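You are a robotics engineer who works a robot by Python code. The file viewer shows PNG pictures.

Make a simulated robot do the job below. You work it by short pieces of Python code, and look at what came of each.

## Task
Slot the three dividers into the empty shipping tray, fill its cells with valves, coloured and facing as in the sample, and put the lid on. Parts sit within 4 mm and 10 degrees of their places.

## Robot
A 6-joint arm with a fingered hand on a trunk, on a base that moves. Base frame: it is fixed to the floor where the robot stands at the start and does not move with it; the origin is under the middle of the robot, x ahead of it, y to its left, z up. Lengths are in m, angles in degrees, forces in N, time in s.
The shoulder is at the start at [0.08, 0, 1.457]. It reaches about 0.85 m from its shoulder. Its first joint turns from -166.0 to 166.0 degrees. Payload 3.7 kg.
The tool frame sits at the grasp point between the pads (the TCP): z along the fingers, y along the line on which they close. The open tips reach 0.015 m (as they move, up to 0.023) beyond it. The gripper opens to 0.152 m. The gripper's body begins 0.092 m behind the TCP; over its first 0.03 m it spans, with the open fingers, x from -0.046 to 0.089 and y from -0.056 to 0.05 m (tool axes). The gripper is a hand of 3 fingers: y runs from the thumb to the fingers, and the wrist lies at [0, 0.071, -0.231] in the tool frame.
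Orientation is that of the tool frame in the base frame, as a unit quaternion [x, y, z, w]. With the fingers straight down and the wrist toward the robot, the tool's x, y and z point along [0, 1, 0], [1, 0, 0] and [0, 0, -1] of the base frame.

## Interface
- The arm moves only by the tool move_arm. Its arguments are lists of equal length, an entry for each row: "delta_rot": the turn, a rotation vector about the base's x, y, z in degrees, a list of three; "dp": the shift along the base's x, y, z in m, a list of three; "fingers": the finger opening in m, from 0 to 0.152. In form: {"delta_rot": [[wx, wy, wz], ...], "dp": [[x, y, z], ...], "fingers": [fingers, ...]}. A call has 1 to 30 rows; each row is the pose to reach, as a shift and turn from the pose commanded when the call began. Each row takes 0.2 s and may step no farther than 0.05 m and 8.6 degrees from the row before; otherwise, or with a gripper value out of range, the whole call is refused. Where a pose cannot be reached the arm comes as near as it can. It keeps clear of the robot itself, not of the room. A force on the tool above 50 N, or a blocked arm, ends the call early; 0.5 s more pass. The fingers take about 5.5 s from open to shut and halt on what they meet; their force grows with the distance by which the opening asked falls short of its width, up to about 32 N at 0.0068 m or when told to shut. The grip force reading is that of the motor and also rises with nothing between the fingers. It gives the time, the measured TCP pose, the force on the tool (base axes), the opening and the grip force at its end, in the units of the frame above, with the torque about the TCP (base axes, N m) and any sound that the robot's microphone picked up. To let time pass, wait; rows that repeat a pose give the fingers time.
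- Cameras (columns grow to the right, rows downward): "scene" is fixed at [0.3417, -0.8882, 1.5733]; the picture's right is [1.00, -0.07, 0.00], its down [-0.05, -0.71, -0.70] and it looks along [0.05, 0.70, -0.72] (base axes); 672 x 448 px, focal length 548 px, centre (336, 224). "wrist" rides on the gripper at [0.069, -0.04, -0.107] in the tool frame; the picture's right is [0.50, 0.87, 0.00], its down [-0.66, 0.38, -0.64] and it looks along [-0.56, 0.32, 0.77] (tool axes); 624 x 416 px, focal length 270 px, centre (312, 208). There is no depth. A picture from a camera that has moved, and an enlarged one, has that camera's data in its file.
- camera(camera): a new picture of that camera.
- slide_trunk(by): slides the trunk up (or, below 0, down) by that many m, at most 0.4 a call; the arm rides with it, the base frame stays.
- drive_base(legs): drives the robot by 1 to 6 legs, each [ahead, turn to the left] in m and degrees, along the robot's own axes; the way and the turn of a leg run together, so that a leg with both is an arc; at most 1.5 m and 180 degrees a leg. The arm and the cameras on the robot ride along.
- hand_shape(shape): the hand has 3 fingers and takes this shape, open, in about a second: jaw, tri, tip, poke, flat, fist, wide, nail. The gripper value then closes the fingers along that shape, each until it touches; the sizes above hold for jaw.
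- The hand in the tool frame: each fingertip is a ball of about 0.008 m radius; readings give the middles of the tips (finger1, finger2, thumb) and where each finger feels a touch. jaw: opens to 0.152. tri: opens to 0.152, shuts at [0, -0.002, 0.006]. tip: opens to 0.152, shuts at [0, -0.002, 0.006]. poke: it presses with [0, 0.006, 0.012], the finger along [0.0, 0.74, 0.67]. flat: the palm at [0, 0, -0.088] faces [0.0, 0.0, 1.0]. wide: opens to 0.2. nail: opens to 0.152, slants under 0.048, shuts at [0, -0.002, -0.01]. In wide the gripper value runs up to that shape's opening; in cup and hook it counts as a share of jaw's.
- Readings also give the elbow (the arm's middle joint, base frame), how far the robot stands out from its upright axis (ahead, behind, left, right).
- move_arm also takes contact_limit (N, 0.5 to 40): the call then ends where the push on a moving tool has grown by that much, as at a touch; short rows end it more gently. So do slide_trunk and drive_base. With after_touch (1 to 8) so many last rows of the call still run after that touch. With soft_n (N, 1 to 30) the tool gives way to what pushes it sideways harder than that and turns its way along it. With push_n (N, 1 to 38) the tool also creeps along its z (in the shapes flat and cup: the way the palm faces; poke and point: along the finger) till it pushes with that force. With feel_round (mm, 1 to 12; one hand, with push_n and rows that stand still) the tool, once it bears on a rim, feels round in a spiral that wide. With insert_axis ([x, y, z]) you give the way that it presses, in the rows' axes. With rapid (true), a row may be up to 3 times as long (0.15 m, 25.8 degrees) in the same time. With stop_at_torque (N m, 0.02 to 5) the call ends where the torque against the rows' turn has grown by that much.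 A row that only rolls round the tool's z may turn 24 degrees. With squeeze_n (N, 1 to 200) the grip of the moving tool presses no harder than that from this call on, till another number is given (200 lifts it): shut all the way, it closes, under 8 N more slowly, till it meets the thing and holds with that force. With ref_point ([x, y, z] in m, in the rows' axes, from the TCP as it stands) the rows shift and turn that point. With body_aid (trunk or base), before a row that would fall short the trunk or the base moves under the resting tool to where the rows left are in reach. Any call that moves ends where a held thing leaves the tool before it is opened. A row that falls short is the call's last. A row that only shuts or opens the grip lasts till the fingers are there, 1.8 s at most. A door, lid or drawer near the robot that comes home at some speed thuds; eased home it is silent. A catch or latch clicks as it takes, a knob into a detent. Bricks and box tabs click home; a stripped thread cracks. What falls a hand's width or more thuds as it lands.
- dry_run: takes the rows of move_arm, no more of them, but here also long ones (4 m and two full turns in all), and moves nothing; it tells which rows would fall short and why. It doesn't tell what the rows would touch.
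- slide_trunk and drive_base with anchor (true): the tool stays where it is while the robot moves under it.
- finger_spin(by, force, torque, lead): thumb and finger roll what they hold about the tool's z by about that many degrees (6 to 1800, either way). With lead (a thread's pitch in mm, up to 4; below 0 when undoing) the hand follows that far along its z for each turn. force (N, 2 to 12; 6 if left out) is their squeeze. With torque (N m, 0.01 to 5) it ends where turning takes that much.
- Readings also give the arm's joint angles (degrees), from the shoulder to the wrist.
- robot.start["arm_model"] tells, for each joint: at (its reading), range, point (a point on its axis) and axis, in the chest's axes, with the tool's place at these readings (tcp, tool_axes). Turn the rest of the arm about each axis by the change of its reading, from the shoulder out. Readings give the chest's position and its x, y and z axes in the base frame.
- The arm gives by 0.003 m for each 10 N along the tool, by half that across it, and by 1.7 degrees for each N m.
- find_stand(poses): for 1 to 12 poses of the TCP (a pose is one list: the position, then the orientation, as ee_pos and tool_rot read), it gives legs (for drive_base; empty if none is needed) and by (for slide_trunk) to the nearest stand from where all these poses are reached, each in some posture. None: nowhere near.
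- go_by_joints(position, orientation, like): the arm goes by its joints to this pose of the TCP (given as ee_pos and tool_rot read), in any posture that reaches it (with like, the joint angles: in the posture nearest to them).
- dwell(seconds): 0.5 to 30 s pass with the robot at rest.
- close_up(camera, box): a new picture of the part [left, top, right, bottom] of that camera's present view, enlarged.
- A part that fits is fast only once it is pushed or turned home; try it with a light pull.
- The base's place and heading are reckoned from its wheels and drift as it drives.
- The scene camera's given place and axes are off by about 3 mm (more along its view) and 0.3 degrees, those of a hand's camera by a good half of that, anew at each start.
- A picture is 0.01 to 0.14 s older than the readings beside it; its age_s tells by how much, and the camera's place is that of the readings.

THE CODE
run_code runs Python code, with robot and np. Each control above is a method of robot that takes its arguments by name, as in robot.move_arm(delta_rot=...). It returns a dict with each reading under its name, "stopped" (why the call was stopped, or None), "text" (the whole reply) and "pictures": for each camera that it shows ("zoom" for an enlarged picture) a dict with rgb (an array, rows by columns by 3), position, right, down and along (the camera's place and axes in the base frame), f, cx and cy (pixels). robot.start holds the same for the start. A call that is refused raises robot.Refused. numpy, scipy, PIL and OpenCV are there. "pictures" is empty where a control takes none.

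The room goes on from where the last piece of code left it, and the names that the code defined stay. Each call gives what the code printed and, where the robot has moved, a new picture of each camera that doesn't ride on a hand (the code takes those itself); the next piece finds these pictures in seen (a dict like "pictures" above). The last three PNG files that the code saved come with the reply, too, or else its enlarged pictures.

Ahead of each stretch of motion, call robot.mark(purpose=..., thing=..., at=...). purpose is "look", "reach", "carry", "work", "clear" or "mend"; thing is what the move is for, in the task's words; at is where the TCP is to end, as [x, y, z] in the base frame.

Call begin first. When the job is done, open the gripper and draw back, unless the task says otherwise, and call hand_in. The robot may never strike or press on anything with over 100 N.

Request:
begin()

```text
The code runs in /workdir/runs/start0.
time_s: 0.0
ee_pos: [0.2155, -0.4642, 1.0097]
tool_rot: [0.707, 0.707, 0.001, 0.0]
wrist_force: [-0.6, 0.3, -0.2]
torque: [0.0, -0.03, 0.01]
grip_width: 0.1521
gripper_force: 0.0
shape: jaw
fingertips: [[0.0735, 0.0425, 0.0059], [-0.0728, 0.042, 0.0065], [-0.0004, -0.0838, 0.0061]]
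joint angles: [66.1, 39.6, 0.0, 63.3, -40.5, -115.2, -79.9]
elbow: [0.1771, -0.2229, 1.2157]
trunk travel left (down, up): [-0.817, 0.023]
robot x, y, heading: [0.0006, 0.001, -0.1]
stands out: [0.341, 0.268, 0.304, 0.549]
chest position: [0.0005, -0.0003, 1.4572]
chest axes: [[1.0, 0.0, 0.0], [0.0, 1.0, 0.0002], [0.0, -0.0002, 1.0]]
at 0 s; pictures: scene
```

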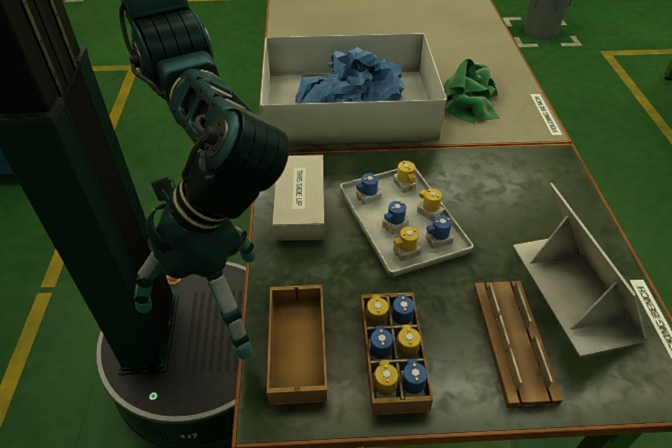

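```python
from PIL import Image
import json
print(robot.start.keys())
print(robot.start['arm_model'])
p=robot.start['pictures']['scene']
print({k:v for k,v in p.items() if k!='rgb'})
def zoom(cam,box,name):
    r=robot.close_up(camera=cam,box=box)
    q=r['pictures']['zoom']
    Image.fromarray(q['rgb']).save(name+'.png')
    return q
z1=zoom('scene',[250,270,450,430],'z1')
z2=zoom('scene',[440,250,620,420],'z2')
z3=zoom('scene',[330,145,490,285],'z3')
print({k:v for k,v in z1.items() if k!='rgb'}, z1['rgb'].shape)
```

```text
dict_keys(['stopped', 'text', 'time_s', 'ee_pos', 'tool_rot', 'wrist_force', 'torque', 'grip_width', 'gripper_force', 'shape', 'fingertips', 'joint angles', 'elbow', 'trunk travel left (down, up)', 'robot x, y, heading', 'stands out', 'chest position', 'chest axes', 'pictures', 'arm_model'])
{'at': [66.07, 39.6, 0.0, 63.31, -40.48, -115.17, -79.87], 'range': [[-164.0, 164.0], [-66.0, 124.0], [0.0, 0.0], [2.0, 147.0], [-164.0, 164.0], [-115.0, 55.0], [-172.0, 172.0]], 'point': [[0.08, 0.0003, 0.0983], [0.08, 0.0002, 0.0001], [0.1065, -0.0594, -0.0788], [0.1792, -0.2233, -0.2406], [0.2155, -0.3051, -0.256], [0.2858, -0.4637, -0.2162], [0.2408, -0.4637, -0.2699]], 'axis': [[0.0, -0.0002, -1.0], [-0.9141, -0.4056, 0.0001], [0.0, 0.0, 0.0], [-0.9141, -0.4056, 0.0001], [0.3953, -0.8909, 0.2235], [-0.7541, -0.1759, 0.6328], [-0.6428, -0.0001, -0.7661]], 'slides': [False, False, False, False, False, False, False], 'tcp': [0.2151, -0.4637, -0.4468], 'tool_axes': [[-0.0001, 1.0, -0.0001], [1.0, 0.0001, 0.0], [0.0, -0.0001, -1.0]]}
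{'position': array([ 0.3417, -0.8882,  1.5733]), 'right': array([ 0.9977, -0.0678,  0.    ]), 'down': array([-0.0486, -0.715 , -0.6974]), 'along': array([ 0.0473,  0.6958, -0.7167]), 'f': 548.5, 'cx': 336.0, 'cy': 224.0, 'age_s': 0.033}
{'position': array([ 0.3417, -0.8882,  1.5733]), 'right': array([ 0.9977, -0.0678,  0.    ]), 'down': array([-0.0486, -0.715 , -0.6974]), 'along': array([ 0.0473,  0.6958, -0.7167]), 'f': 1535.7, 'cx': 296.8, 'cy': -128.8, 'age_s': 0.033} (448, 672, 3)
at 0 s; pictures: z1.png, z2.png, z3.png
```

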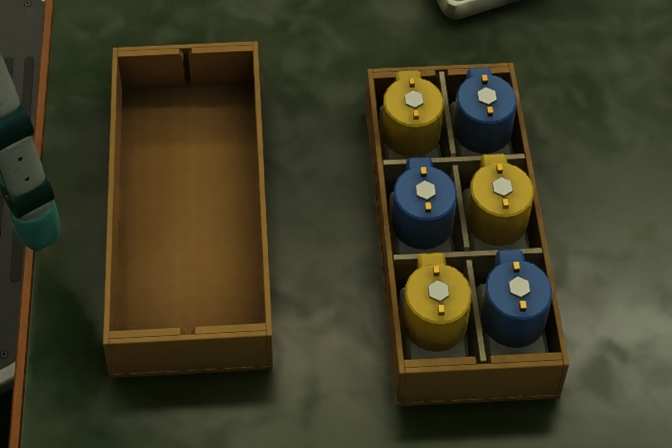

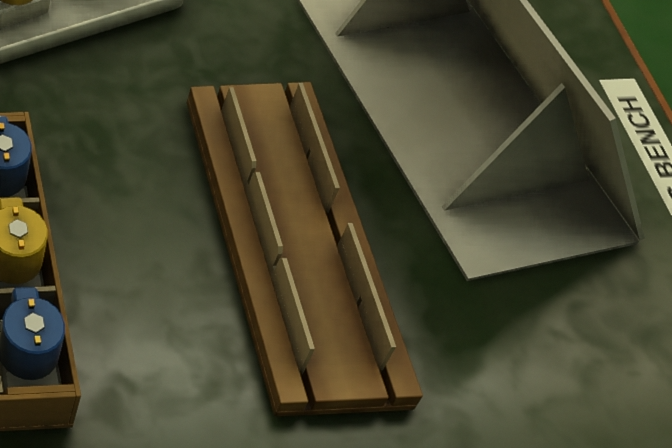

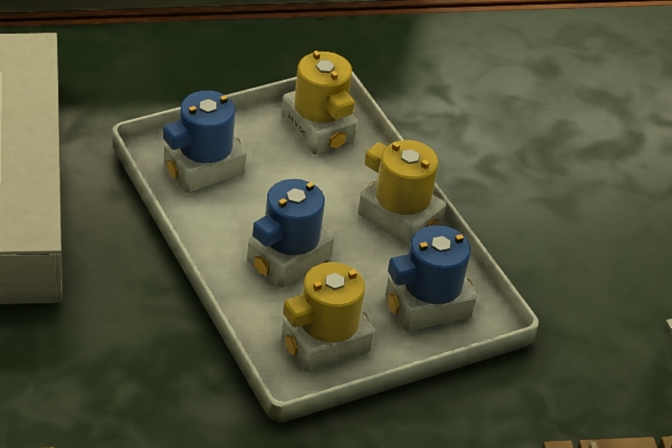

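```python
z4=zoom('scene',[465,275,577,350],'z4')
z5=zoom('scene',[480,335,592,410],'z5')
z6=zoom('scene',[245,150,357,245],'z6')
```

```text
at 0 s; pictures: z4.png, z5.png, z6.png
```

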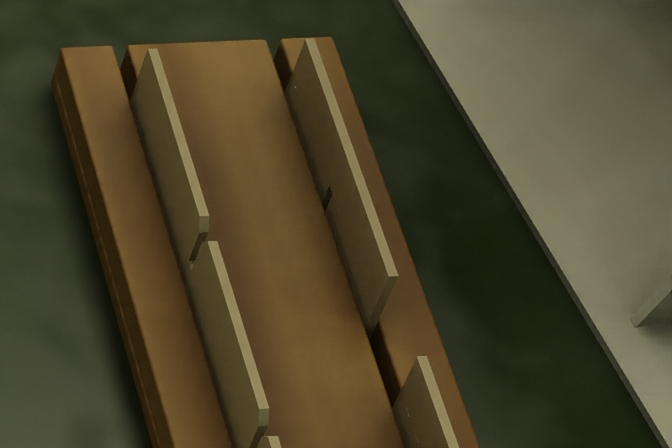

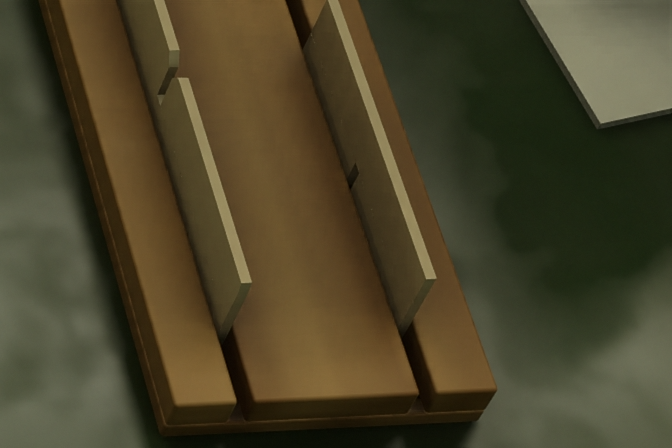

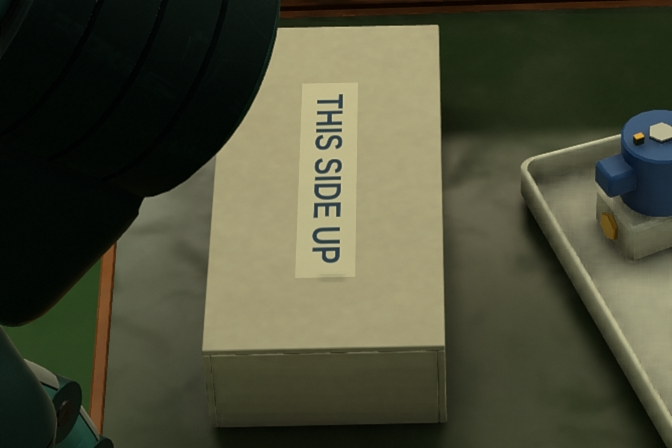

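```python
z7=zoom('scene',[245,275,357,350],'z7')
z8=zoom('scene',[245,335,357,410],'z8')
r=robot.camera(camera='wrist'); w0=r['pictures']['wrist']; Image.fromarray(w0['rgb']).save('w0.png')
```

```text
at 0 s; pictures: z7.png, z8.png, w0.png
```

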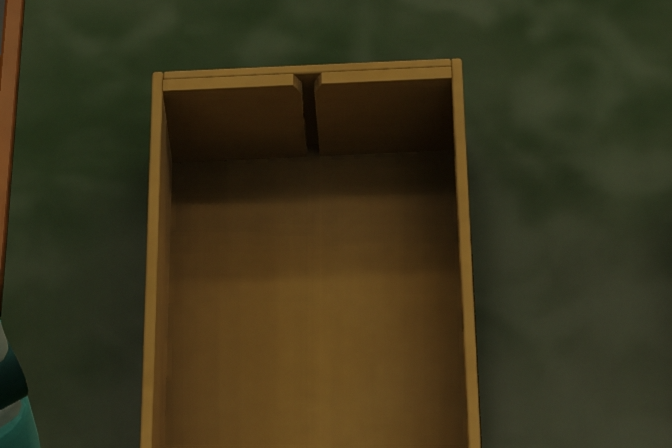

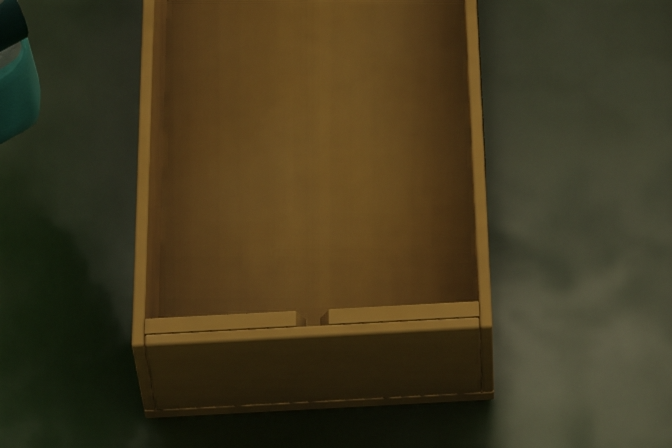

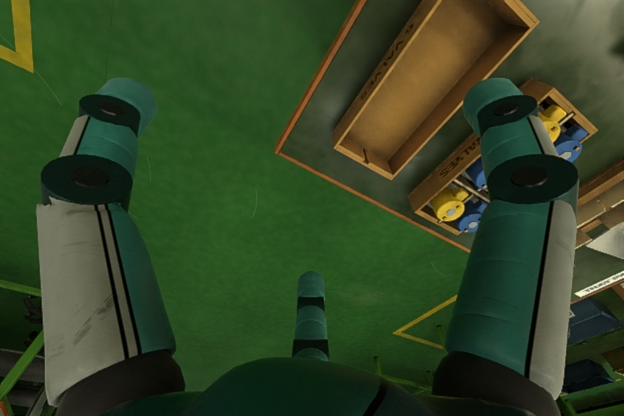

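```python
z9=zoom('scene',[340,285,452,360],'z9')
z10=zoom('scene',[340,345,452,420],'z10')
```

```text
at 0 s; pictures: z9.png, z10.png
```

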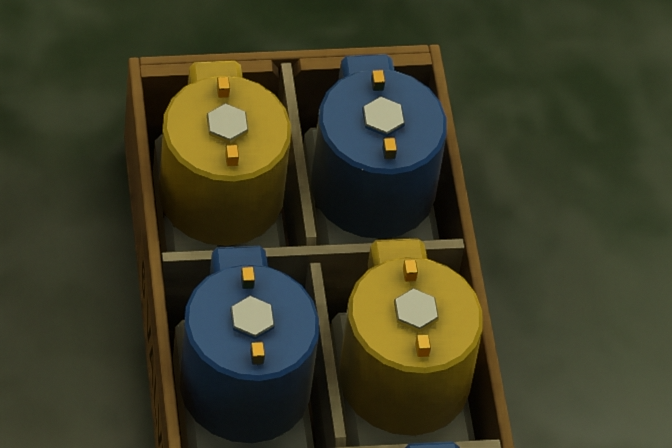

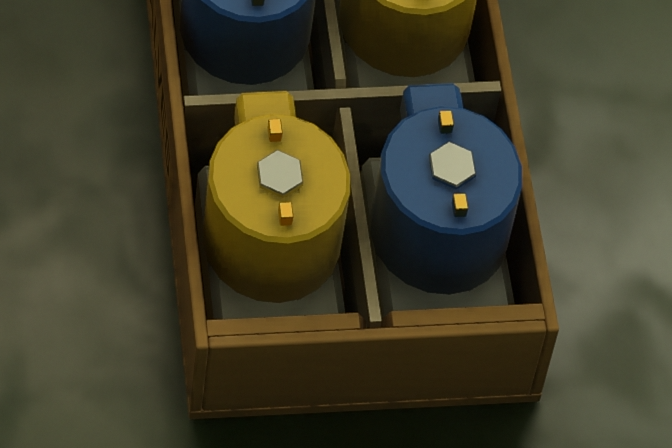

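```python
print({k:v for k,v in w0.items() if k!='rgb'})
wz1=zoom('wrist',[310,100,460,200],'wz1')
wz2=zoom('wrist',[410,0,560,100],'wz2')
wz3=zoom('wrist',[390,150,510,250],'wz3')
```

```text
{'position': array([ 0.1774, -0.3945,  1.1173]), 'right': array([8.655e-01, 5.010e-01, 4.000e-04]), 'down': array([ 0.3831, -0.6622,  0.644 ]), 'along': array([ 0.3228, -0.5572, -0.765 ]), 'f': 269.7, 'cx': 312.0, 'cy': 208.0, 'age_s': 0.051}
at 0 s; pictures: wz1.png, wz2.png, wz3.png
```

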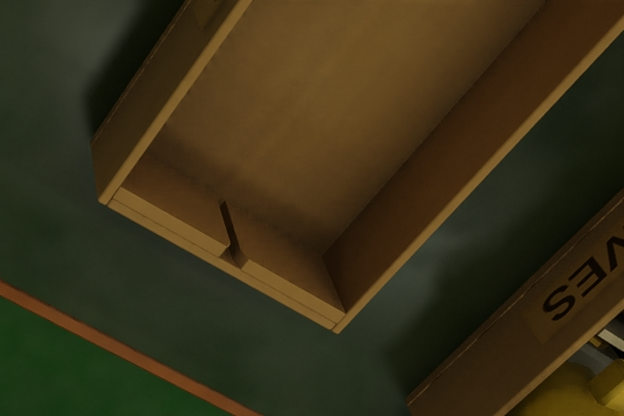

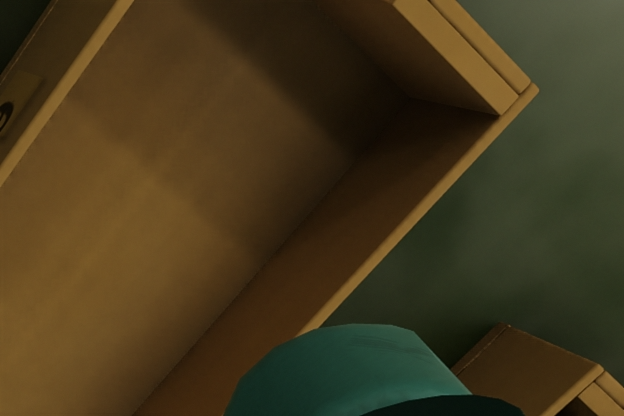

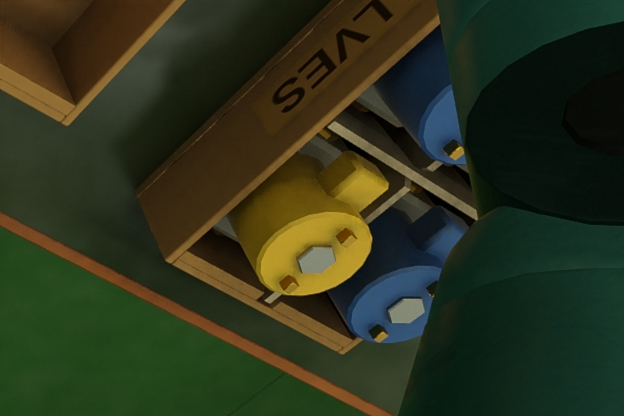

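```python
def ray(c,u,v):
    d=np.array(c['along'])+np.array(c['right'])*(u-c['cx'])/c['f']+np.array(c['down'])*(v-c['cy'])/c['f']
    return np.array(c['position'],float), d/np.linalg.norm(d)
def tri(*obs):
    A=np.zeros((3,3));b=np.zeros(3)
    rs=[ray(*o) for o in obs]
    for o,d in rs:
        M=np.eye(3)-np.outer(d,d);A+=M;b+=M@o
    x=np.linalg.solve(A,b)
    return x.round(4),[round(float(np.linalg.norm(np.cross(x-o,d))),4) for o,d in rs]
def onz(c,u,v,z):
    o,d=ray(c,u,v); return (o+d*(z-o[2])/d[2]).round(4)
def proj(c,P):
    q=np.array(P)-np.array(c['position']); z=q@np.array(c['along'])
    return np.stack([c['cx']+c['f']*(q@np.array(c['right']))/z, c['cy']+c['f']*(q@np.array(c['down']))/z],-1)
print('tray near-left top',tri((z8,132,346),(wz1,99,203)))
print('tray near-right top',tri((z8,492,326),(wz1,338,334)))
print('tray far-right top',tri((z7,462,58),(wz2,540,89)))
print('tray near-left bottom',tri((z8,144,418),(wz1,90,146)))
print('sample near-left top',tri((z10,194,349),(wz3,165,261)))
print('sample near-left bot',tri((z10,190,419),(wz3,137,193)))
print('yellow hex',tri((z10,280,171),(wz3,317,260)))
print('blue hex',tri((z10,453,163),(wz3,406,311)))
print('table corner',tri((p,231,444),(w0,276,152)))
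```

```text
tray near-left top (array([ 0.2696, -0.5076,  0.8425]), [0.0014, 0.0014])
tray near-right top (array([ 0.3552, -0.5082,  0.8416]), [0.0006, 0.0006])
tray far-right top (array([ 0.3566, -0.3205,  0.8435]), [0.0008, 0.0008])
tray near-left bottom (array([ 0.2694, -0.5082,  0.8063]), [0.0015, 0.0015])
sample near-left top (array([ 0.4177, -0.5333,  0.8415]), [0.0009, 0.0009])
sample near-left bot (array([ 0.4187, -0.5332,  0.8046]), [0.0011, 0.0011])
yellow hex (array([ 0.4409, -0.4998,  0.8611]), [0.0002, 0.0002])
blue hex (array([ 0.4825, -0.5006,  0.8609]), [0.0001, 0.0001])
table corner (array([ 0.2189, -0.5631,  0.8075]), [0.0027, 0.0027])
at 0 s; pictures: none, as the robot has not moved
```

```python
zt=0.8425
print('tray top corners',[onz(*a,zt) for a in [(z8,132,346),(z8,492,326),(z7,462,58),(z7,152,72)]])
print('tray inner',[onz(*a,zt) for a in [(z8,146,319),(z8,478,302),(z7,451,78),(z7,164,91)]])
print('slots', onz(z8,296,312,zt),onz(z8,329,310,zt),onz(z8,297,326,zt),onz(z8,329,324,zt),onz(z7,293,74,zt),onz(z7,321,72,zt),onz(z7,294,86,zt),onz(z7,321,84,zt))
print('sample top corners',[onz(*a,zt) for a in [(z10,194,349),(z10,558,331),(z9,439,44),(z9,129,58)]])
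for z in [0.836,0.840]:
  print('sample long',onz(z10,376,320,z),onz(z9,286,63,z),'short',onz(z10,185,101,z),onz(z10,500,86,z),onz(z9,163,257,z),onz(z9,464,243,z))
print('hex',[onz(*a,0.861) for a in [(z10,280,171),(z10,453,163),(z9,252,315),(z9,416,307),(z9,227,121),(z9,383,114)]])
print('rack bottom',onz(z5,163,436,0.805),onz(z5,479,420,0.805),onz(z4,52,82,0.805))
for z in [0.82,0.825]:
  print('rack top',z,onz(z5,174,405,z),onz(z5,497,390,z),onz(z4,61,47,z),onz(z4,332,37,z))
for z in [0.835,0.84,0.845]:
  print('long',z,onz(z5,246,282,z),onz(z4,153,49,z),'s1',onz(z5,431,279,z),onz(z4,421,356,z),'s2',onz(z4,393,276,z),onz(z4,311,39,z))
print('lid bottom',onz(z6,214,427,0.805),onz(z6,447,422,0.805))
for z in [0.83,0.835,0.84]:
  print('lid top',z,onz(z6,202,350,z),onz(z6,445,346,z),onz(z6,439,25,z))
print('valves',[onz(z3,*a,0.861) for a in [(208,105),(325,66),(410,156),(296,195),(441,243),(335,281)]])
```

```text
tray top corners [array([ 0.2684, -0.5084,  0.8425]), array([ 0.3547, -0.5091,  0.8425]), array([ 0.357 , -0.319 ,  0.8425]), array([ 0.2702, -0.318 ,  0.8425])]
tray inner [array([ 0.2716, -0.5016,  0.8425]), array([ 0.3516, -0.5026,  0.8425]), array([ 0.3536, -0.3258,  0.8425]), array([ 0.2736, -0.3249,  0.8425])]
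slots [ 0.3077 -0.5022  0.8425] [ 0.3156 -0.5022  0.8425] [ 0.3079 -0.5059  0.8425] [ 0.3156 -0.5059  0.8425] [ 0.3095 -0.3214  0.8425] [ 0.3174 -0.3212  0.8425] [ 0.3098 -0.3256  0.8425] [ 0.3173 -0.3254  0.8425]
sample top corners [array([ 0.417 , -0.5344,  0.8425]), array([ 0.5036, -0.5358,  0.8425]), array([ 0.507 , -0.3452,  0.8425]), array([ 0.4206, -0.3442,  0.8425])]
sample long [ 0.462  -0.5269  0.836 ] [ 0.4648 -0.344   0.836 ] short [ 0.4229 -0.4653  0.836 ] [ 0.5029 -0.4664  0.836 ] [ 0.4238 -0.405   0.836 ] [ 0.5042 -0.4061  0.836 ]
sample long [ 0.4613 -0.5289  0.84  ] [ 0.4642 -0.347   0.84  ] short [ 0.4225 -0.4676  0.84  ] [ 0.5021 -0.4687  0.84  ] [ 0.4234 -0.4077  0.84  ] [ 0.5033 -0.4087  0.84  ]
hex [array([ 0.4408, -0.4999,  0.861 ]), array([ 0.4825, -0.5006,  0.861 ]), array([ 0.4416, -0.4401,  0.861 ]), array([ 0.4833, -0.4406,  0.861 ]), array([ 0.4425, -0.3803,  0.861 ]), array([ 0.4841, -0.3809,  0.861 ])]
rack bottom [ 0.6182 -0.5368  0.805 ] [ 0.6974 -0.538   0.805 ] [ 0.6221 -0.3166  0.805 ]
rack top 0.82 [ 0.6177 -0.536   0.82  ] [ 0.6976 -0.5376  0.82  ] [ 0.6223 -0.3154  0.82  ] [ 0.702  -0.3171  0.82  ]
rack top 0.825 [ 0.6159 -0.5384  0.825 ] [ 0.6953 -0.5399  0.825 ] [ 0.6205 -0.3192  0.825 ] [ 0.6996 -0.3209  0.825 ]
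long 0.835 [ 0.6391 -0.5128  0.835 ] [ 0.6427 -0.3293  0.835 ] s1 [ 0.6847 -0.5151  0.835 ] [ 0.6861 -0.4344  0.835 ] s2 [ 0.6866 -0.4093  0.835 ] [ 0.6886 -0.3288  0.835 ]
long 0.84 [ 0.6371 -0.5153  0.84  ] [ 0.6406 -0.3331  0.84  ] s1 [ 0.6823 -0.5176  0.84  ] [ 0.6838 -0.4374  0.84  ] s2 [ 0.6843 -0.4126  0.84  ] [ 0.6863 -0.3326  0.84  ]
long 0.845 [ 0.635  -0.5179  0.845 ] [ 0.6386 -0.3369  0.845 ] s1 [ 0.68   -0.5201  0.845 ] [ 0.6814 -0.4405  0.845 ] s2 [ 0.682  -0.4158  0.845 ] [ 0.6839 -0.3364  0.845 ]
lid bottom [ 0.2741 -0.1782  0.805 ] [ 0.3678 -0.1818  0.805 ]
lid top 0.83 [ 0.2711 -0.159   0.83  ] [ 0.3684 -0.1634  0.83  ] [0.3765 0.0413 0.83  ]
lid top 0.835 [ 0.2716 -0.1639  0.835 ] [ 0.3682 -0.1682  0.835 ] [0.3762 0.035  0.835 ]
lid top 0.84 [ 0.2721 -0.1688  0.84  ] [ 0.368  -0.1731  0.84  ] [0.376  0.0288 0.84  ]
valves [array([ 0.4643, -0.0743,  0.861 ]), array([ 0.5422, -0.0421,  0.861 ]), array([ 0.5797, -0.1286,  0.861 ]), array([ 0.5068, -0.1574,  0.861 ]), array([ 0.5834, -0.2021,  0.861 ]), array([ 0.5184, -0.2275,  0.861 ])]
at 0 s; pictures: none, as the robot has not moved
```

```python
from scipy.spatial.transform import Rotation as Rot
from scipy.optimize import least_squares
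am=robot.start['arm_model']
JI=[0,1,3,4,5,6]
q0=np.array(am['at'])[JI]; PT=np.array(am['point'])[JI]; AX=np.array(am['axis'])[JI]; AX=AX/np.linalg.norm(AX,axis=1)[:,None]
RG=np.array(am['range'])[JI]
def rodr(a,t):
    K=np.array([[0,-a[2],a[1]],[a[2],0,-a[0]],[-a[1],a[0],0]]); return np.eye(3)+np.sin(t)*K+(1-np.cos(t))*K@K
def fk(q,full=False):
    R=np.eye(3);t=np.zeros(3);ps=[];axs=[]
    for i in range(6):
        ps.append(R@PT[i]+t);axs.append(R@AX[i])
        Ri=rodr(AX[i],np.radians(q[i]-q0[i])); ti=PT[i]-Ri@PT[i]
        t=R@ti+t;R=R@Ri
    P=R@np.array(am['tcp'])+t; RR=R@np.array(am['tool_axes']).T
    return (P,RR,np.array(ps),np.array(axs)) if full else (P,RR)
def Rdown(psi):
    # psi: heading of the tool's y axis (thumb->fingers)
    a=np.radians(psi); y=np.array([np.cos(a),np.sin(a),0]); z=np.array([0,0,-1.]); return np.stack([np.cross(y,z),y,z],1)
def ik(P,R,q,n=60):
    q=np.array(q,float)
    for k in range(n):
        p_,R_,ps,axs=fk(q,True)
        e=np.r_[P-p_,0.3*Rot.from_matrix(R@R_.T).as_rotvec()]
        if np.linalg.norm(e)<2e-4: return q,True
        J=np.r_[np.cross(axs,p_-ps).T,0.3*axs.T]
        dq=np.degrees(np.linalg.solve(J.T@J+1e-5*np.eye(6),J.T@e))
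        q=q+dq*min(1,20/np.abs(dq).max())
    return q,False
print(fk(q0)); print(fk([0,0,0,0,0,0],True))
def quat(psi): return Rot.from_matrix(Rdown(psi)).as_quat().round(5).tolist()
poses=[[0.64,-0.425,0.84]+quat(180),[0.683,-0.478,0.84]+quat(180),[0.3126,-0.4136,0.84]+quat(180),[0.3126,-0.44,0.84]+quat(90),[0.32,-0.07,0.84]+quat(180),[0.58,-0.13,0.85]+quat(200)]
print(robot.find_stand(poses=poses)['text'])
h1=zoom('scene',[110,170,290,370],'h1')
h2=zoom('scene',[20,220,320,448],'h2')
```

```text
(array([ 0.2151, -0.4637, -0.4468]), array([[-1.e-04,  1.e+00,  0.e+00],
       [ 1.e+00,  1.e-04, -1.e-04],
       [-1.e-04,  0.e+00, -1.e+00]]))
(array([ 1.73944789e-01,  1.15550169e-04, -8.25106016e-01]), array([[ 1.17471591e-04,  7.66065950e-01,  6.42761967e-01],
       [ 9.99999981e-01,  4.37326668e-05, -2.34882742e-04],
       [-2.08045366e-04,  6.42761984e-01, -7.66065929e-01]]), array([[ 8.00000000e-02,  3.00000000e-04,  9.83000000e-02],
       [ 8.00734524e-02,  2.47764356e-04,  9.99904471e-05],
       [ 1.14993505e-01,  2.22769635e-04, -3.41235577e-01],
       [ 7.99730027e-02,  2.11196370e-04, -4.25018954e-01],
       [ 7.99277744e-02,  1.05269993e-04, -6.03007933e-01],
       [ 7.99280898e-02,  1.37964856e-04, -6.73069969e-01]]), array([[ 0.00000000e+00, -1.99999996e-04, -9.99999980e-01],
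       [-4.21298296e-05, -9.99999975e-01,  2.18879144e-04],
       [-4.21298296e-05, -9.99999975e-01,  2.18879144e-04],
       [-9.14872867e-05, -2.46535187e-04, -9.99999965e-01],
       [-1.15583746e-04, -9.99999973e-01,  2.02164887e-04],
       [-7.24389658e-06, -1.67156581e-04, -9.99999986e-01]]))
legs: None
by: None
at 0 s; pictures: scene, h1.png, h2.png
```

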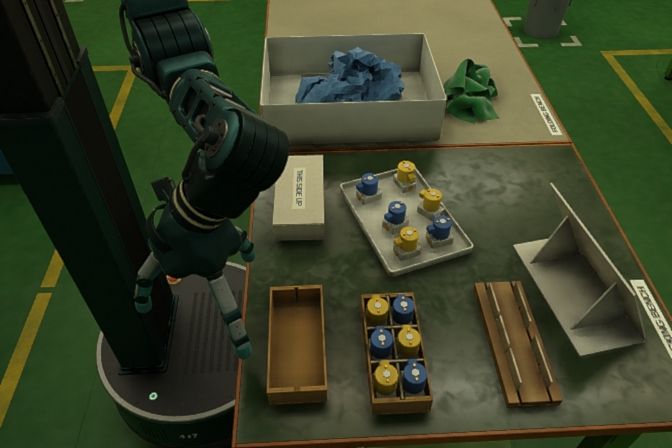

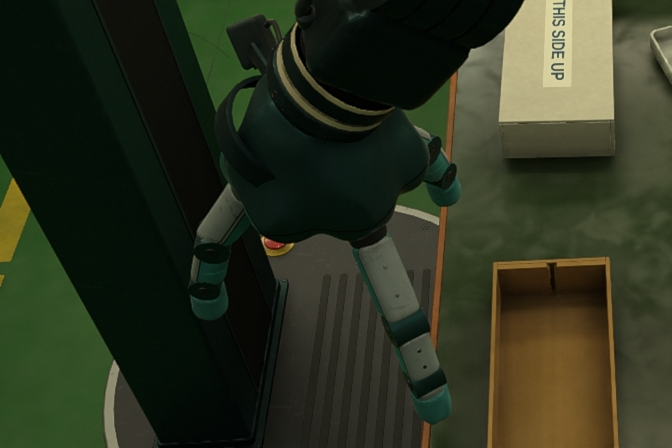

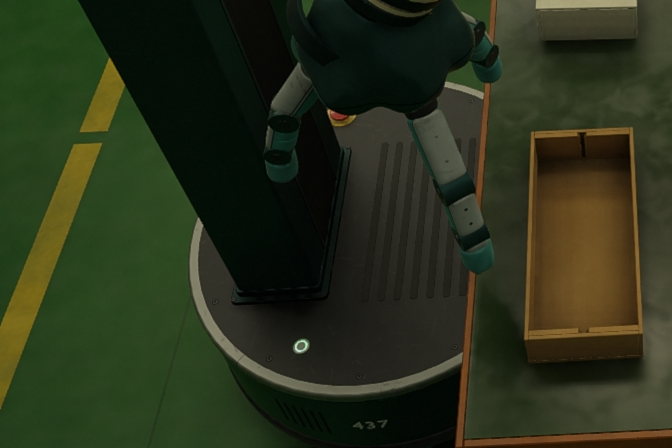

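```python
def wrap(a): return (np.array(a)+180)%360-180
Pz,Rz,psz,axz=fk([0]*6,True)
Wt=Rz.T@(psz[4]-Pz); print('wrist in tool',Wt)
u1=psz[2]-psz[1]; u2=psz[4]-psz[2]
L1=np.hypot(u1[0],u1[2]);L2=np.hypot(u2[0],u2[2]); a1=np.arctan2(u1[0],-u1[2]); a2=np.arctan2(u2[0],-u2[2])
def aik(P,R):
    # chest frame; returns all in-range solutions
    W=P+R@Wt-np.array([0.08,0,0]); out=[]
    for s in (1,-1):
        r=s*np.hypot(W[0],W[1]); j1=-np.arctan2(s*W[1],s*W[0]); D=np.hypot(r,W[2])
        c=(D*D-L1*L1-L2*L2)/(2*L1*L2)
        if abs(c)>1: continue
        e=np.arccos(c); th=np.arctan2(r,-W[2])-np.arctan2(L2*np.sin(e),L1+L2*np.cos(e))
        j2=th-a1; j3=th+e-a2-j2
        R3=rodr([0,0,-1],j1)@rodr([0,-1,0],j2+j3)
        M=R3.T@R@Rz.T
        a,b,g=Rot.from_matrix(M).as_euler('ZYZ')
        for (aa,bb,gg) in ((a,b,g),(a+np.pi,-b,g+np.pi)):
            out.append((s,wrap(np.degrees([j1,j2,j3,-aa,-bb,-gg]))))
    return out
def inr(q,m=0): return bool(np.all(q>RG[:,0]+m) and np.all(q<RG[:,1]-m))
print(aik(*fk(q0)))
for H in (1.48,1.457,1.38,1.30):
    print('H',H)
    for d in (0.1,0.15,0.2,0.25,0.3,0.35,0.4,0.45,0.5,0.55,0.6):
        s=''
        for psi in range(0,360,10):
            so=aik(np.array([0.08+d,0,0.86-H]),Rdown(psi))
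            ch='.'
            if so:
                q=so[0][1]
                ch='#' if inr(q) else str(int(np.argmax((q<RG[:,0])|(q>RG[:,1])))+1)
            s+=ch
        print(d,s)
for psi in range(0,360,20): print(psi,aik(np.array([0.08+0.3,0,0.86-1.457]),Rdown(psi))[0][1].round())
```

```text
wrist in tool [-6.75309810e-05  7.07329704e-02 -2.30572334e-01]
[(1, array([  66.06563518,   39.58117219,   63.39233068,  -40.49489059,
       -115.22333433,  -79.91350943])), (1, array([ 66.06563518,  39.58117219,  63.39233068, 139.50510941,
       115.22333433, 100.08649057])), (-1, array([-113.93436482,  -94.25361054,   63.39233068,  136.3980472 ,
        -58.41198711,  -33.40483488])), (-1, array([-113.93436482,  -94.25361054,   63.39233068,  -43.6019528 ,
         58.41198711,  146.59516512]))]
H 1.48
0.1 5555555###########6###########555555
0.15 5555555###########6###########555555
0.2 555555############6############55555
0.25 555555############6############55555
0.3 55555#############6#############5555
0.35 555###############6###############55
0.4 ...###############6###############..
0.45 .........#########6#########........
0.5 .............#####6#####............
0.55 ....................................
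0.6 ....................................
H 1.457
0.1 55555555##########6##########5555555
0.15 55555555##########6##########5555555
0.2 5555555###########6###########555555
0.25 5555555###########6###########555555
0.3 5555555###########6###########555555
0.35 55555#############6#############5555
0.4 ##################6#################
0.45 .......###########6###########......
0.5 ...........#######6#######..........
0.55 ................##6##...............
0.6 ....................................
H 1.38
0.1 55555555555#######6#######5555555555
0.15 5555555555########6########555555555
0.2 5555555555########6########555555555
0.25 555555555#########6#########55555555
0.3 555555555#########6#########55555555
0.35 555555555#########6#########55555555
0.4 55555555##########6##########5555555
0.45 555555############6############55555
0.5 .......###########6###########......
0.55 ...........#######6#######..........
0.6 .................#6#................
H 1.3
0.1 555555553333333333333333333335555555
0.15 555555555555333333333333355555555555
0.2 555555555555####33333####55555555555
0.25 555555555555######6######55555555555
0.3 55555555555#######6#######5555555555
0.35 55555555555#######6#######5555555555
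0.4 5555555555########6########555555555
0.45 555555555#########6#########55555555
0.5 .555555###########6###########555555
0.55 ........##########6##########.......
0.6 ............######6######...........
0 [   0.   13.   76.    0. -129.   -0.]
20 [  -4.   12.   77.  -13. -127.  -20.]
40 [  -7.   10.   79.  -24. -122.  -40.]
60 [ -10.    7.   83.  -33. -115.  -57.]
80 [ -13.    4.   88.  -38. -105.  -73.]
100 [-14.  -0.  93. -40. -94. -89.]
120 [ -13.   -4.   97.  -38.  -81. -105.]
140 [ -10.   -8.  101.  -32.  -68. -124.]
160 [  -6.  -11.  103.  -20.  -57. -149.]
180 [  -0.  -11.  104.   -0.  -52. -180.]
200 [  6. -11. 103.  20. -57. 149.]
220 [ 10.  -8. 101.  32. -68. 124.]
240 [ 13.  -4.  97.  38. -81. 105.]
260 [ 14.  -0.  93.  40. -94.  89.]
280 [  13.    4.   88.   38. -105.   73.]
300 [  10.    7.   83.   33. -115.   57.]
320 [   7.   10.   79.   24. -122.   40.]
340 [   4.   12.   77.   13. -127.   20.]
at 0 s; pictures: none, as the robot has not moved
```

```python
def fs(ps): 
    r=robot.find_stand(poses=[list(a[:3])+quat(a[3]) for a in ps]); return r['legs'],r['by']
print(fs([(0.681,-0.48,0.84,120)]))
print(fs([(0.637,-0.425,0.84,120)]))
print(fs([(0.637,-0.425,0.84,60)]))
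print(fs([(0.637,-0.425,0.84,0)]))
print(fs([(0.681,-0.48,0.84,180)]))
print(fs([(0.681,-0.48,0.84,120),(0.637,-0.425,0.84,60),(0.3126,-0.4136,0.84,60),(0.3126,-0.44,0.84,30),(0.3126,-0.38,0.88,30)]))
print(fs([(0.681,-0.48,0.84,180),(0.637,-0.425,0.84,180),(0.3126,-0.4136,0.84,180),(0.3126,-0.44,0.84,270),(0.3126,-0.38,0.88,270)]))
print('table edge',onz(p,231,444,.805),onz(p,256,150,.805),onz(p,573,144,.805),onz(p,671,428,.805),onz(p,671,305,.805))
for z in (0.25,0.3,0.35): print(z,'column',onz(h2,327,290,z),onz(h2,238,290,z),onz(h2,345,150,z),'base',onz(h2,189,260,z),onz(h2,360,396,z))
t1=zoom('scene',[520,380,672,448],'t1')
t2=zoom('scene',[180,380,330,448],'t2')
t3=zoom('wrist',[200,60,440,280],'t3')
```

```text
([[0.0, -90.0], [0.375, 0.0], [0.0, 90.0]], -0.4)
([[0.0, -90.0], [0.3, 0.0], [0.0, 90.0]], -0.4)
(None, None)
([[0.0, -54.0], [1.0201, 0.0], [0.0, 54.0]], -0.1)
([[0.0, -57.5], [0.9779, 0.0], [0.0, 57.5]], -0.1)
(None, None)
([[0.0, -90.0], [0.6, 0.0], [0.0, 90.0]], -0.2)
table edge [ 0.2159 -0.5628  0.805 ] [0.2286 0.1017 0.805 ] [0.9482 0.0747 0.805 ] [ 0.8443 -0.5824  0.805 ] [ 0.9505 -0.3738  0.805 ]
0.25 column [-0.0613 -0.1089  0.25  ] [-0.1826 -0.1006  0.25  ] [-0.0689  0.1286  0.25  ] base [-0.2603 -0.0487  0.25  ] [ 0.0025 -0.2631  0.25  ]
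0.3 column [-0.0461 -0.1383  0.3   ] [-0.1628 -0.1304  0.3   ] [-0.0534  0.0902  0.3   ] base [-0.2376 -0.0804  0.3   ] [ 0.0153 -0.2867  0.3   ]
0.35 column [-0.0309 -0.1678  0.35  ] [-0.143  -0.1601  0.35  ] [-0.0379  0.0518  0.35  ] base [-0.2149 -0.1121  0.35  ] [ 0.0281 -0.3103  0.35  ]
at 0 s; pictures: scene, t1.png, t2.png, t3.png
```

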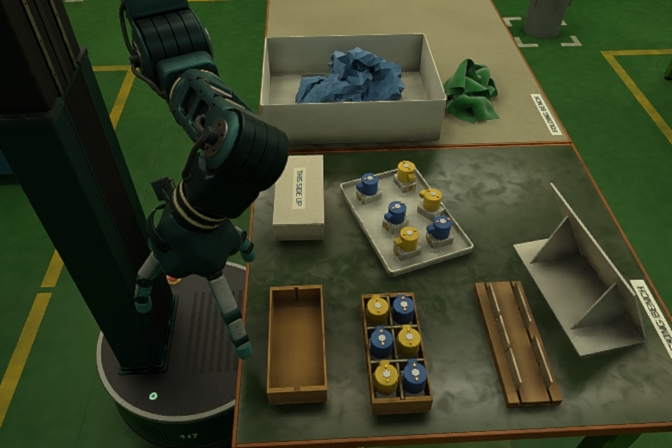

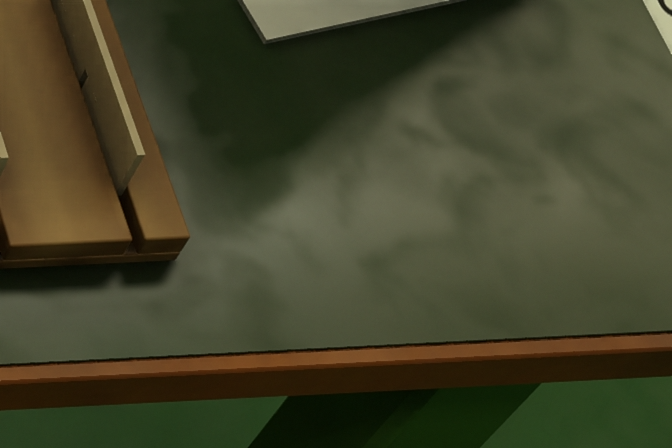

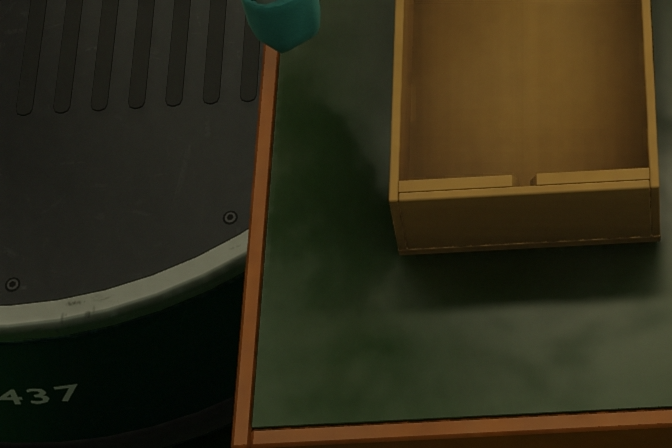

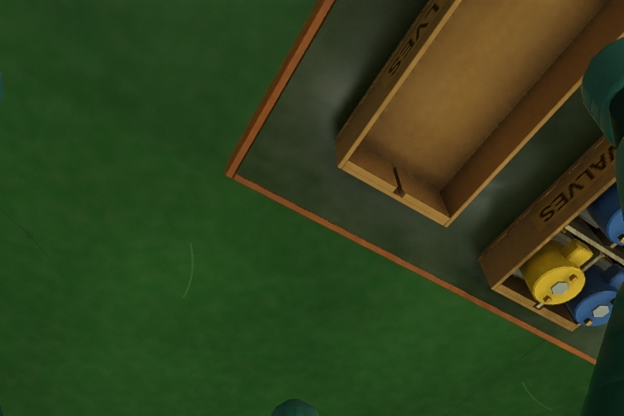

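```python
for y in (-0.075,-0.225,-0.3):
    print(y,fs([(0.78,y,0.95,150),(0.3,y,0.85,140)]))
for uv in [(290,397),(247,448),(437,391),(358,448),(541,383),(468,448)]:
    print(uv,[onz(t1,*uv,z)[:2] for z in (0.7,0.6,0.5)])
v1=zoom('scene',[345,155,457,230],'v1')
v2=zoom('scene',[365,190,477,265],'v2')
```

```text
-0.075 (None, None)
-0.225 (None, None)
-0.3 (None, None)
(290, 397) [array([ 0.7687, -0.5449]), array([ 0.8176, -0.5056]), array([ 0.8665, -0.4662])]
(247, 448) [array([ 0.7461, -0.562 ]), array([ 0.7924, -0.5246]), array([ 0.8387, -0.4872])]
(437, 391) [array([ 0.8232, -0.5463]), array([ 0.8783, -0.5072]), array([ 0.9334, -0.4681])]
(358, 448) [array([ 0.7859, -0.5647]), array([ 0.8368, -0.5276]), array([ 0.8877, -0.4906])]
(541, 383) [array([ 0.8625, -0.546 ]), array([ 0.9221, -0.5068]), array([ 0.9817, -0.4677])]
(468, 448) [array([ 0.8254, -0.5674]), array([ 0.8808, -0.5306]), array([ 0.9362, -0.4939])]
at 0 s; pictures: scene, v1.png, v2.png
```

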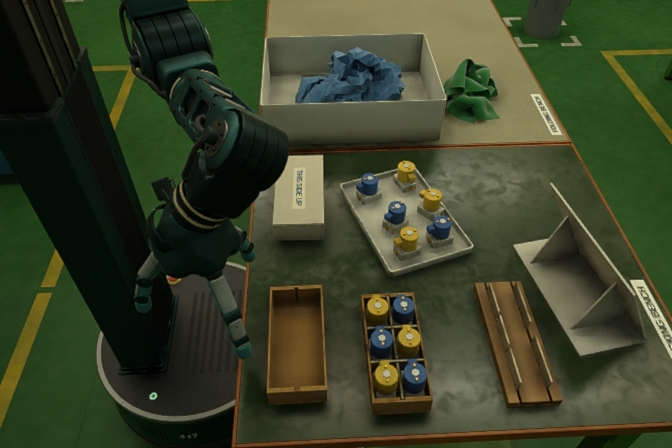

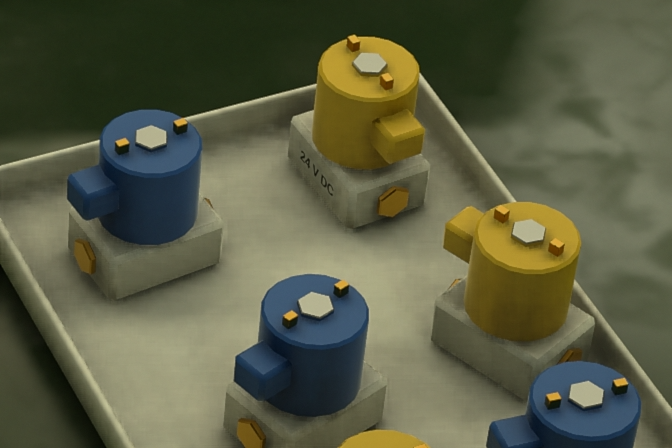

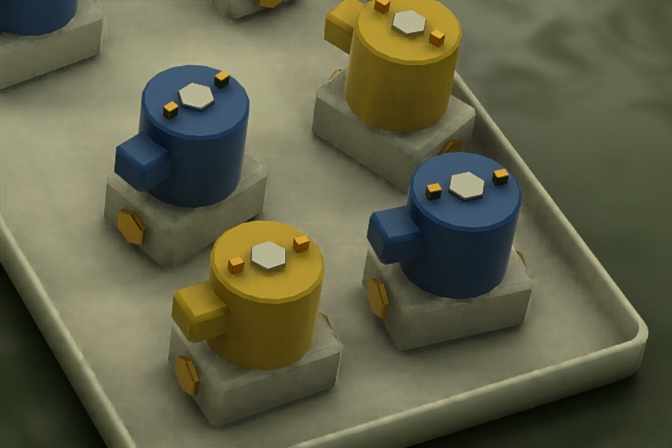

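```python
print('floor seen up to',onz(t3,226,171,0),onz(t3,319,0,0),onz(w0,356,0,0))
V={'b1':(v1,(151,137),(122,143),(181,123)),'y1':(v1,(370,63),(387,78),(353,40)),'y2':(v1,(529,231),(502,211),(557,244)),
   'b2':(v2,(196,95),(170,107),(222,76)),'b3':(v2,(467,185),(434,188),(501,174)),'y3':(v2,(269,255),(236,262),(302,241))}
VP={}
for k,(c,h,a,b) in V.items():
    H_=onz(c,*h,0.861);A=onz(c,*a,0.863);B=onz(c,*b,0.863)
    VP[k]=(H_[0],H_[1],float(np.degrees(np.arctan2(A[1]-B[1],A[0]-B[0])))%360)
    print(k,H_,(A+B)/2,np.linalg.norm(A-B).round(4),round(VP[k][2],1))
# valve dimensions from sample
print('pin',tri((z10,275,124),(wz3,348,239)),tri((z10,286,208),(wz3,290,287)))
print('nub top corners',tri((z10,237,93),(wz3,364,166)),tri((z10,293,91),(wz3,389,185)))
print('coil',onz(z10,208,178,0.858),onz(z10,350,175,0.858),onz(z10,277,109,0.858),onz(z10,283,242,0.858))
print('y3 base bottom',onz(v2,214,426,0.808),onz(v2,337,383,0.808),onz(v2,168,358,0.808))
for z in (0.826,0.83): print('y3 base top',onz(v2,215,392,z),onz(v2,341,347,z),onz(v2,170,325,z))
for z in (0.85,0.852): print('y3 nub',onz(v2,174,292,z),onz(v2,194,320,z),onz(v2,226,309,z),onz(v2,207,281,z))
def feas(S,H,x,y,z,psi,head=0):
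    Rb=rodr([0,0,1],np.radians(head))
    P=Rb.T@np.array([x-S[0],y-S[1],z-H])+np.array([0.08,0,0])
    so=aik(P,Rb.T@Rdown(psi))
    return so[0][1] if so else None
def Hrange(S,x,y,psi,zs=(0.835,0.90)):
    ok=[]
    for H in np.arange(1.14,1.481,0.01):
        qs=[feas(S,H,x,y,z,psi) for z in zs]
        if all(q is not None and inr(q,1) and q[2]>25 for q in qs): ok.append(round(H,2))
    return (float(ok[0]),float(ok[-1])) if ok else None
for S in [(0.08,-0.25),(0.08,-0.3),(0.11,-0.25),(0.11,-0.28),(0.11,-0.31),(0.14,-0.25),(0.14,-0.3)]:
    print(S)
    for ps in (120,180):
        p2=30 if ps==120 else 270
        print('  ',ps,'L',Hrange(S,0.637,-0.425,ps),'s1',Hrange(S,0.681,-0.48,ps),'s2',Hrange(S,0.683,-0.376,ps),'| L',Hrange(S,0.3126,-0.4136,ps),'near',Hrange(S,0.3126,-0.4436,p2),'far',Hrange(S,0.3126,-0.3836,p2))
```

```text
floor seen up to [ 0.3268 -0.9954  0.    ] [ 0.3273 -0.5664  0.    ] [ 0.3267 -0.3633  0.    ]
b1 [ 0.4643 -0.0747  0.861 ] [ 0.4644  -0.07495  0.863  ] 0.0224 202.9
y1 [ 0.5425 -0.0418  0.861 ] [ 0.54225 -0.04205  0.863  ] 0.0223 291.8
y2 [ 0.5802 -0.1284  0.861 ] [ 0.5799 -0.1289  0.863 ] 0.0221 131.3
b2 [ 0.5069 -0.1573  0.861 ] [ 0.5067 -0.1578  0.863 ] 0.0223 215.1
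b3 [ 0.5836 -0.2022  0.861 ] [ 0.5834  -0.20245  0.863  ] 0.0221 191.8
y3 [ 0.5186 -0.2272  0.861 ] [ 0.5184 -0.2276  0.863 ] 0.0222 198.9
pin (array([ 0.4408, -0.4885,  0.8629]), [0.0002, 0.0002]) (array([ 0.4406, -0.5107,  0.863 ]), [0.0001, 0.0001])
nub top corners (array([ 0.4347, -0.4718,  0.8503]), [0.0004, 0.0004]) (array([ 0.4482, -0.4726,  0.8499]), [0.0004, 0.0004])
coil [ 0.4237 -0.4989  0.858 ] [ 0.4578 -0.5004  0.858 ] [ 0.4427 -0.4816  0.858 ] [ 0.4394 -0.5167  0.858 ]
y3 base bottom [ 0.5034 -0.2481  0.808 ] [ 0.544  -0.2334  0.808 ] [ 0.4932 -0.2196  0.808 ]
y3 base top [ 0.5019 -0.2498  0.826 ] [ 0.543  -0.2344  0.826 ] [ 0.4922 -0.2219  0.826 ]
y3 base top [ 0.501  -0.2533  0.83  ] [ 0.5419 -0.2379  0.83  ] [ 0.4914 -0.2255  0.83  ]
y3 nub [ 0.4904 -0.2302  0.85  ] [ 0.4948 -0.2418  0.85  ] [ 0.5049 -0.2381  0.85  ] [ 0.501  -0.2264  0.85  ]
y3 nub [ 0.49  -0.232  0.852] [ 0.4943 -0.2436  0.852 ] [ 0.5045 -0.2399  0.852 ] [ 0.5005 -0.2282  0.852 ]
(0.08, -0.25)
   120 L (1.14, 1.34) s1 (1.14, 1.19) s2 (1.14, 1.26) | L (1.26, 1.48) near (1.48, 1.48) far None
   180 L (1.14, 1.37) s1 (1.14, 1.24) s2 (1.14, 1.32) | L (1.27, 1.48) near None far None
(0.08, -0.3)
   120 L (1.14, 1.36) s1 (1.14, 1.24) s2 (1.14, 1.27) | L (1.29, 1.48) near None far None
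   180 L (1.14, 1.4) s1 (1.14, 1.29) s2 (1.32, 1.34) | L (1.3, 1.48) near None far None
(0.11, -0.25)
   120 L (1.14, 1.39) s1 (1.14, 1.28) s2 (1.14, 1.33) | L (1.3, 1.48) near (1.48, 1.48) far None
   180 L (1.14, 1.42) s1 (1.14, 1.31) s2 (1.14, 1.37) | L (1.28, 1.48) near None far None
(0.11, -0.28)
   120 L (1.14, 1.4) s1 (1.14, 1.3) s2 (1.14, 1.33) | L (1.31, 1.48) near None far None
   180 L (1.14, 1.43) s1 (1.14, 1.33) s2 (1.22, 1.38) | L (1.31, 1.48) near None far None
(0.11, -0.31)
   120 L (1.14, 1.41) s1 (1.14, 1.32) s2 (1.14, 1.34) | L (1.32, 1.48) near None far None
   180 L (1.15, 1.44) s1 (1.14, 1.35) s2 (1.39, 1.39) | L (1.33, 1.48) near None far None
(0.14, -0.25)
   120 L (1.14, 1.43) s1 (1.14, 1.34) s2 (1.14, 1.38) | L (1.32, 1.48) near (1.47, 1.48) far None
   180 L (1.14, 1.45) s1 (1.14, 1.36) s2 (1.14, 1.42) | L (1.3, 1.48) near None far None
(0.14, -0.3)
   120 L (1.14, 1.45) s1 (1.14, 1.37) s2 (1.14, 1.39) | L (1.34, 1.48) near None far None
   180 L (1.14, 1.47) s1 (1.14, 1.39) s2 (1.34, 1.43) | L (1.34, 1.48) near None far None
at 0 s; pictures: none, as the robot has not moved
```

```python
def show(r):
    print({k:(np.round(v,4).tolist() if isinstance(v,np.ndarray) else v) for k,v in r.items() if k not in ('text','pictures','chest axes','stands out','elbow')})
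def wcam(name=None):
    q=robot.camera(camera='wrist')['pictures']['wrist']
    if name: Image.fromarray(q['rgb']).save(name+'.png')
    return q
robot.mark(purpose='reach',thing='long divider',at=[0.637,-0.425,0.84])
r=robot.drive_base(legs=[[0,-20]]); show(r)
w1=wcam('w1')
```

```text
{'stopped': None, 'time_s': 1.7, 'ee_pos': [0.0436, -0.5096, 1.0097], 'tool_rot': [0.819, 0.573, 0.0, 0.0], 'wrist_force': [0.0, 0.4, 0.1], 'torque': [0.0, -0.02, -0.01], 'grip_width': 0.1521, 'gripper_force': 0.0, 'shape': 'jaw', 'fingertips': [[0.0735, 0.0425, 0.0059], [-0.0728, 0.042, 0.0065], [-0.0004, -0.0838, 0.0061]], 'joint angles': [66.1, 39.5, 0.0, 63.5, -40.5, -115.2, -79.9], 'trunk travel left (down, up)': [-0.817, 0.023], 'robot x, y, heading': [0.0024, 0.0015, -20.1], 'chest position': [0.0009, -0.0001, 1.4572]}
at 2 s; pictures: scene, w1.png
```

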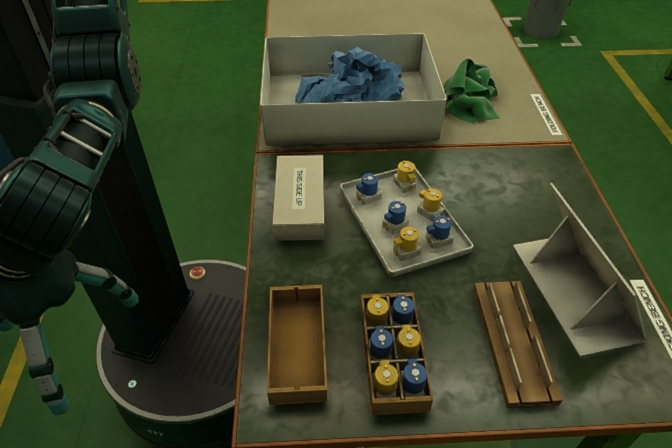

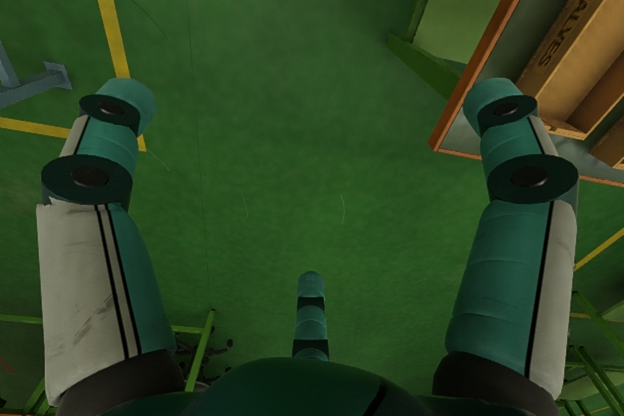

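```python
t4=zoom('wrist',[370,0,520,100],'t4')
print(onz(w1,389,33,0),onz(w1,386,45,0))
for z in (0.1,0.15,0.2,0.25): print(z,onz(w1,426,3,z),onz(w1,411,43,z),onz(w1,416,3,z))
z6=zoom('scene',[245,150,357,245],'z6')
print(tri((p,231,444),(w0,276,152),(w1,434,152)))
```

```text
[ 0.3225 -0.5198  0.    ] [ 0.3248 -0.5564  0.    ]
0.1 [ 0.3792 -0.42    0.1   ] [ 0.3767 -0.5258  0.1   ] [ 0.3496 -0.4252  0.1   ]
0.15 [ 0.3621 -0.4206  0.15  ] [ 0.3598 -0.5211  0.15  ] [ 0.3339 -0.4255  0.15  ]
0.2 [ 0.345  -0.4211  0.2   ] [ 0.3428 -0.5164  0.2   ] [ 0.3183 -0.4258  0.2   ]
0.25 [ 0.3279 -0.4217  0.25  ] [ 0.3259 -0.5118  0.25  ] [ 0.3027 -0.4261  0.25  ]
(array([ 0.2176, -0.5651,  0.8067]), [0.0019, 0.0046, 0.0043])
at 2 s; pictures: t4.png, z6.png
```

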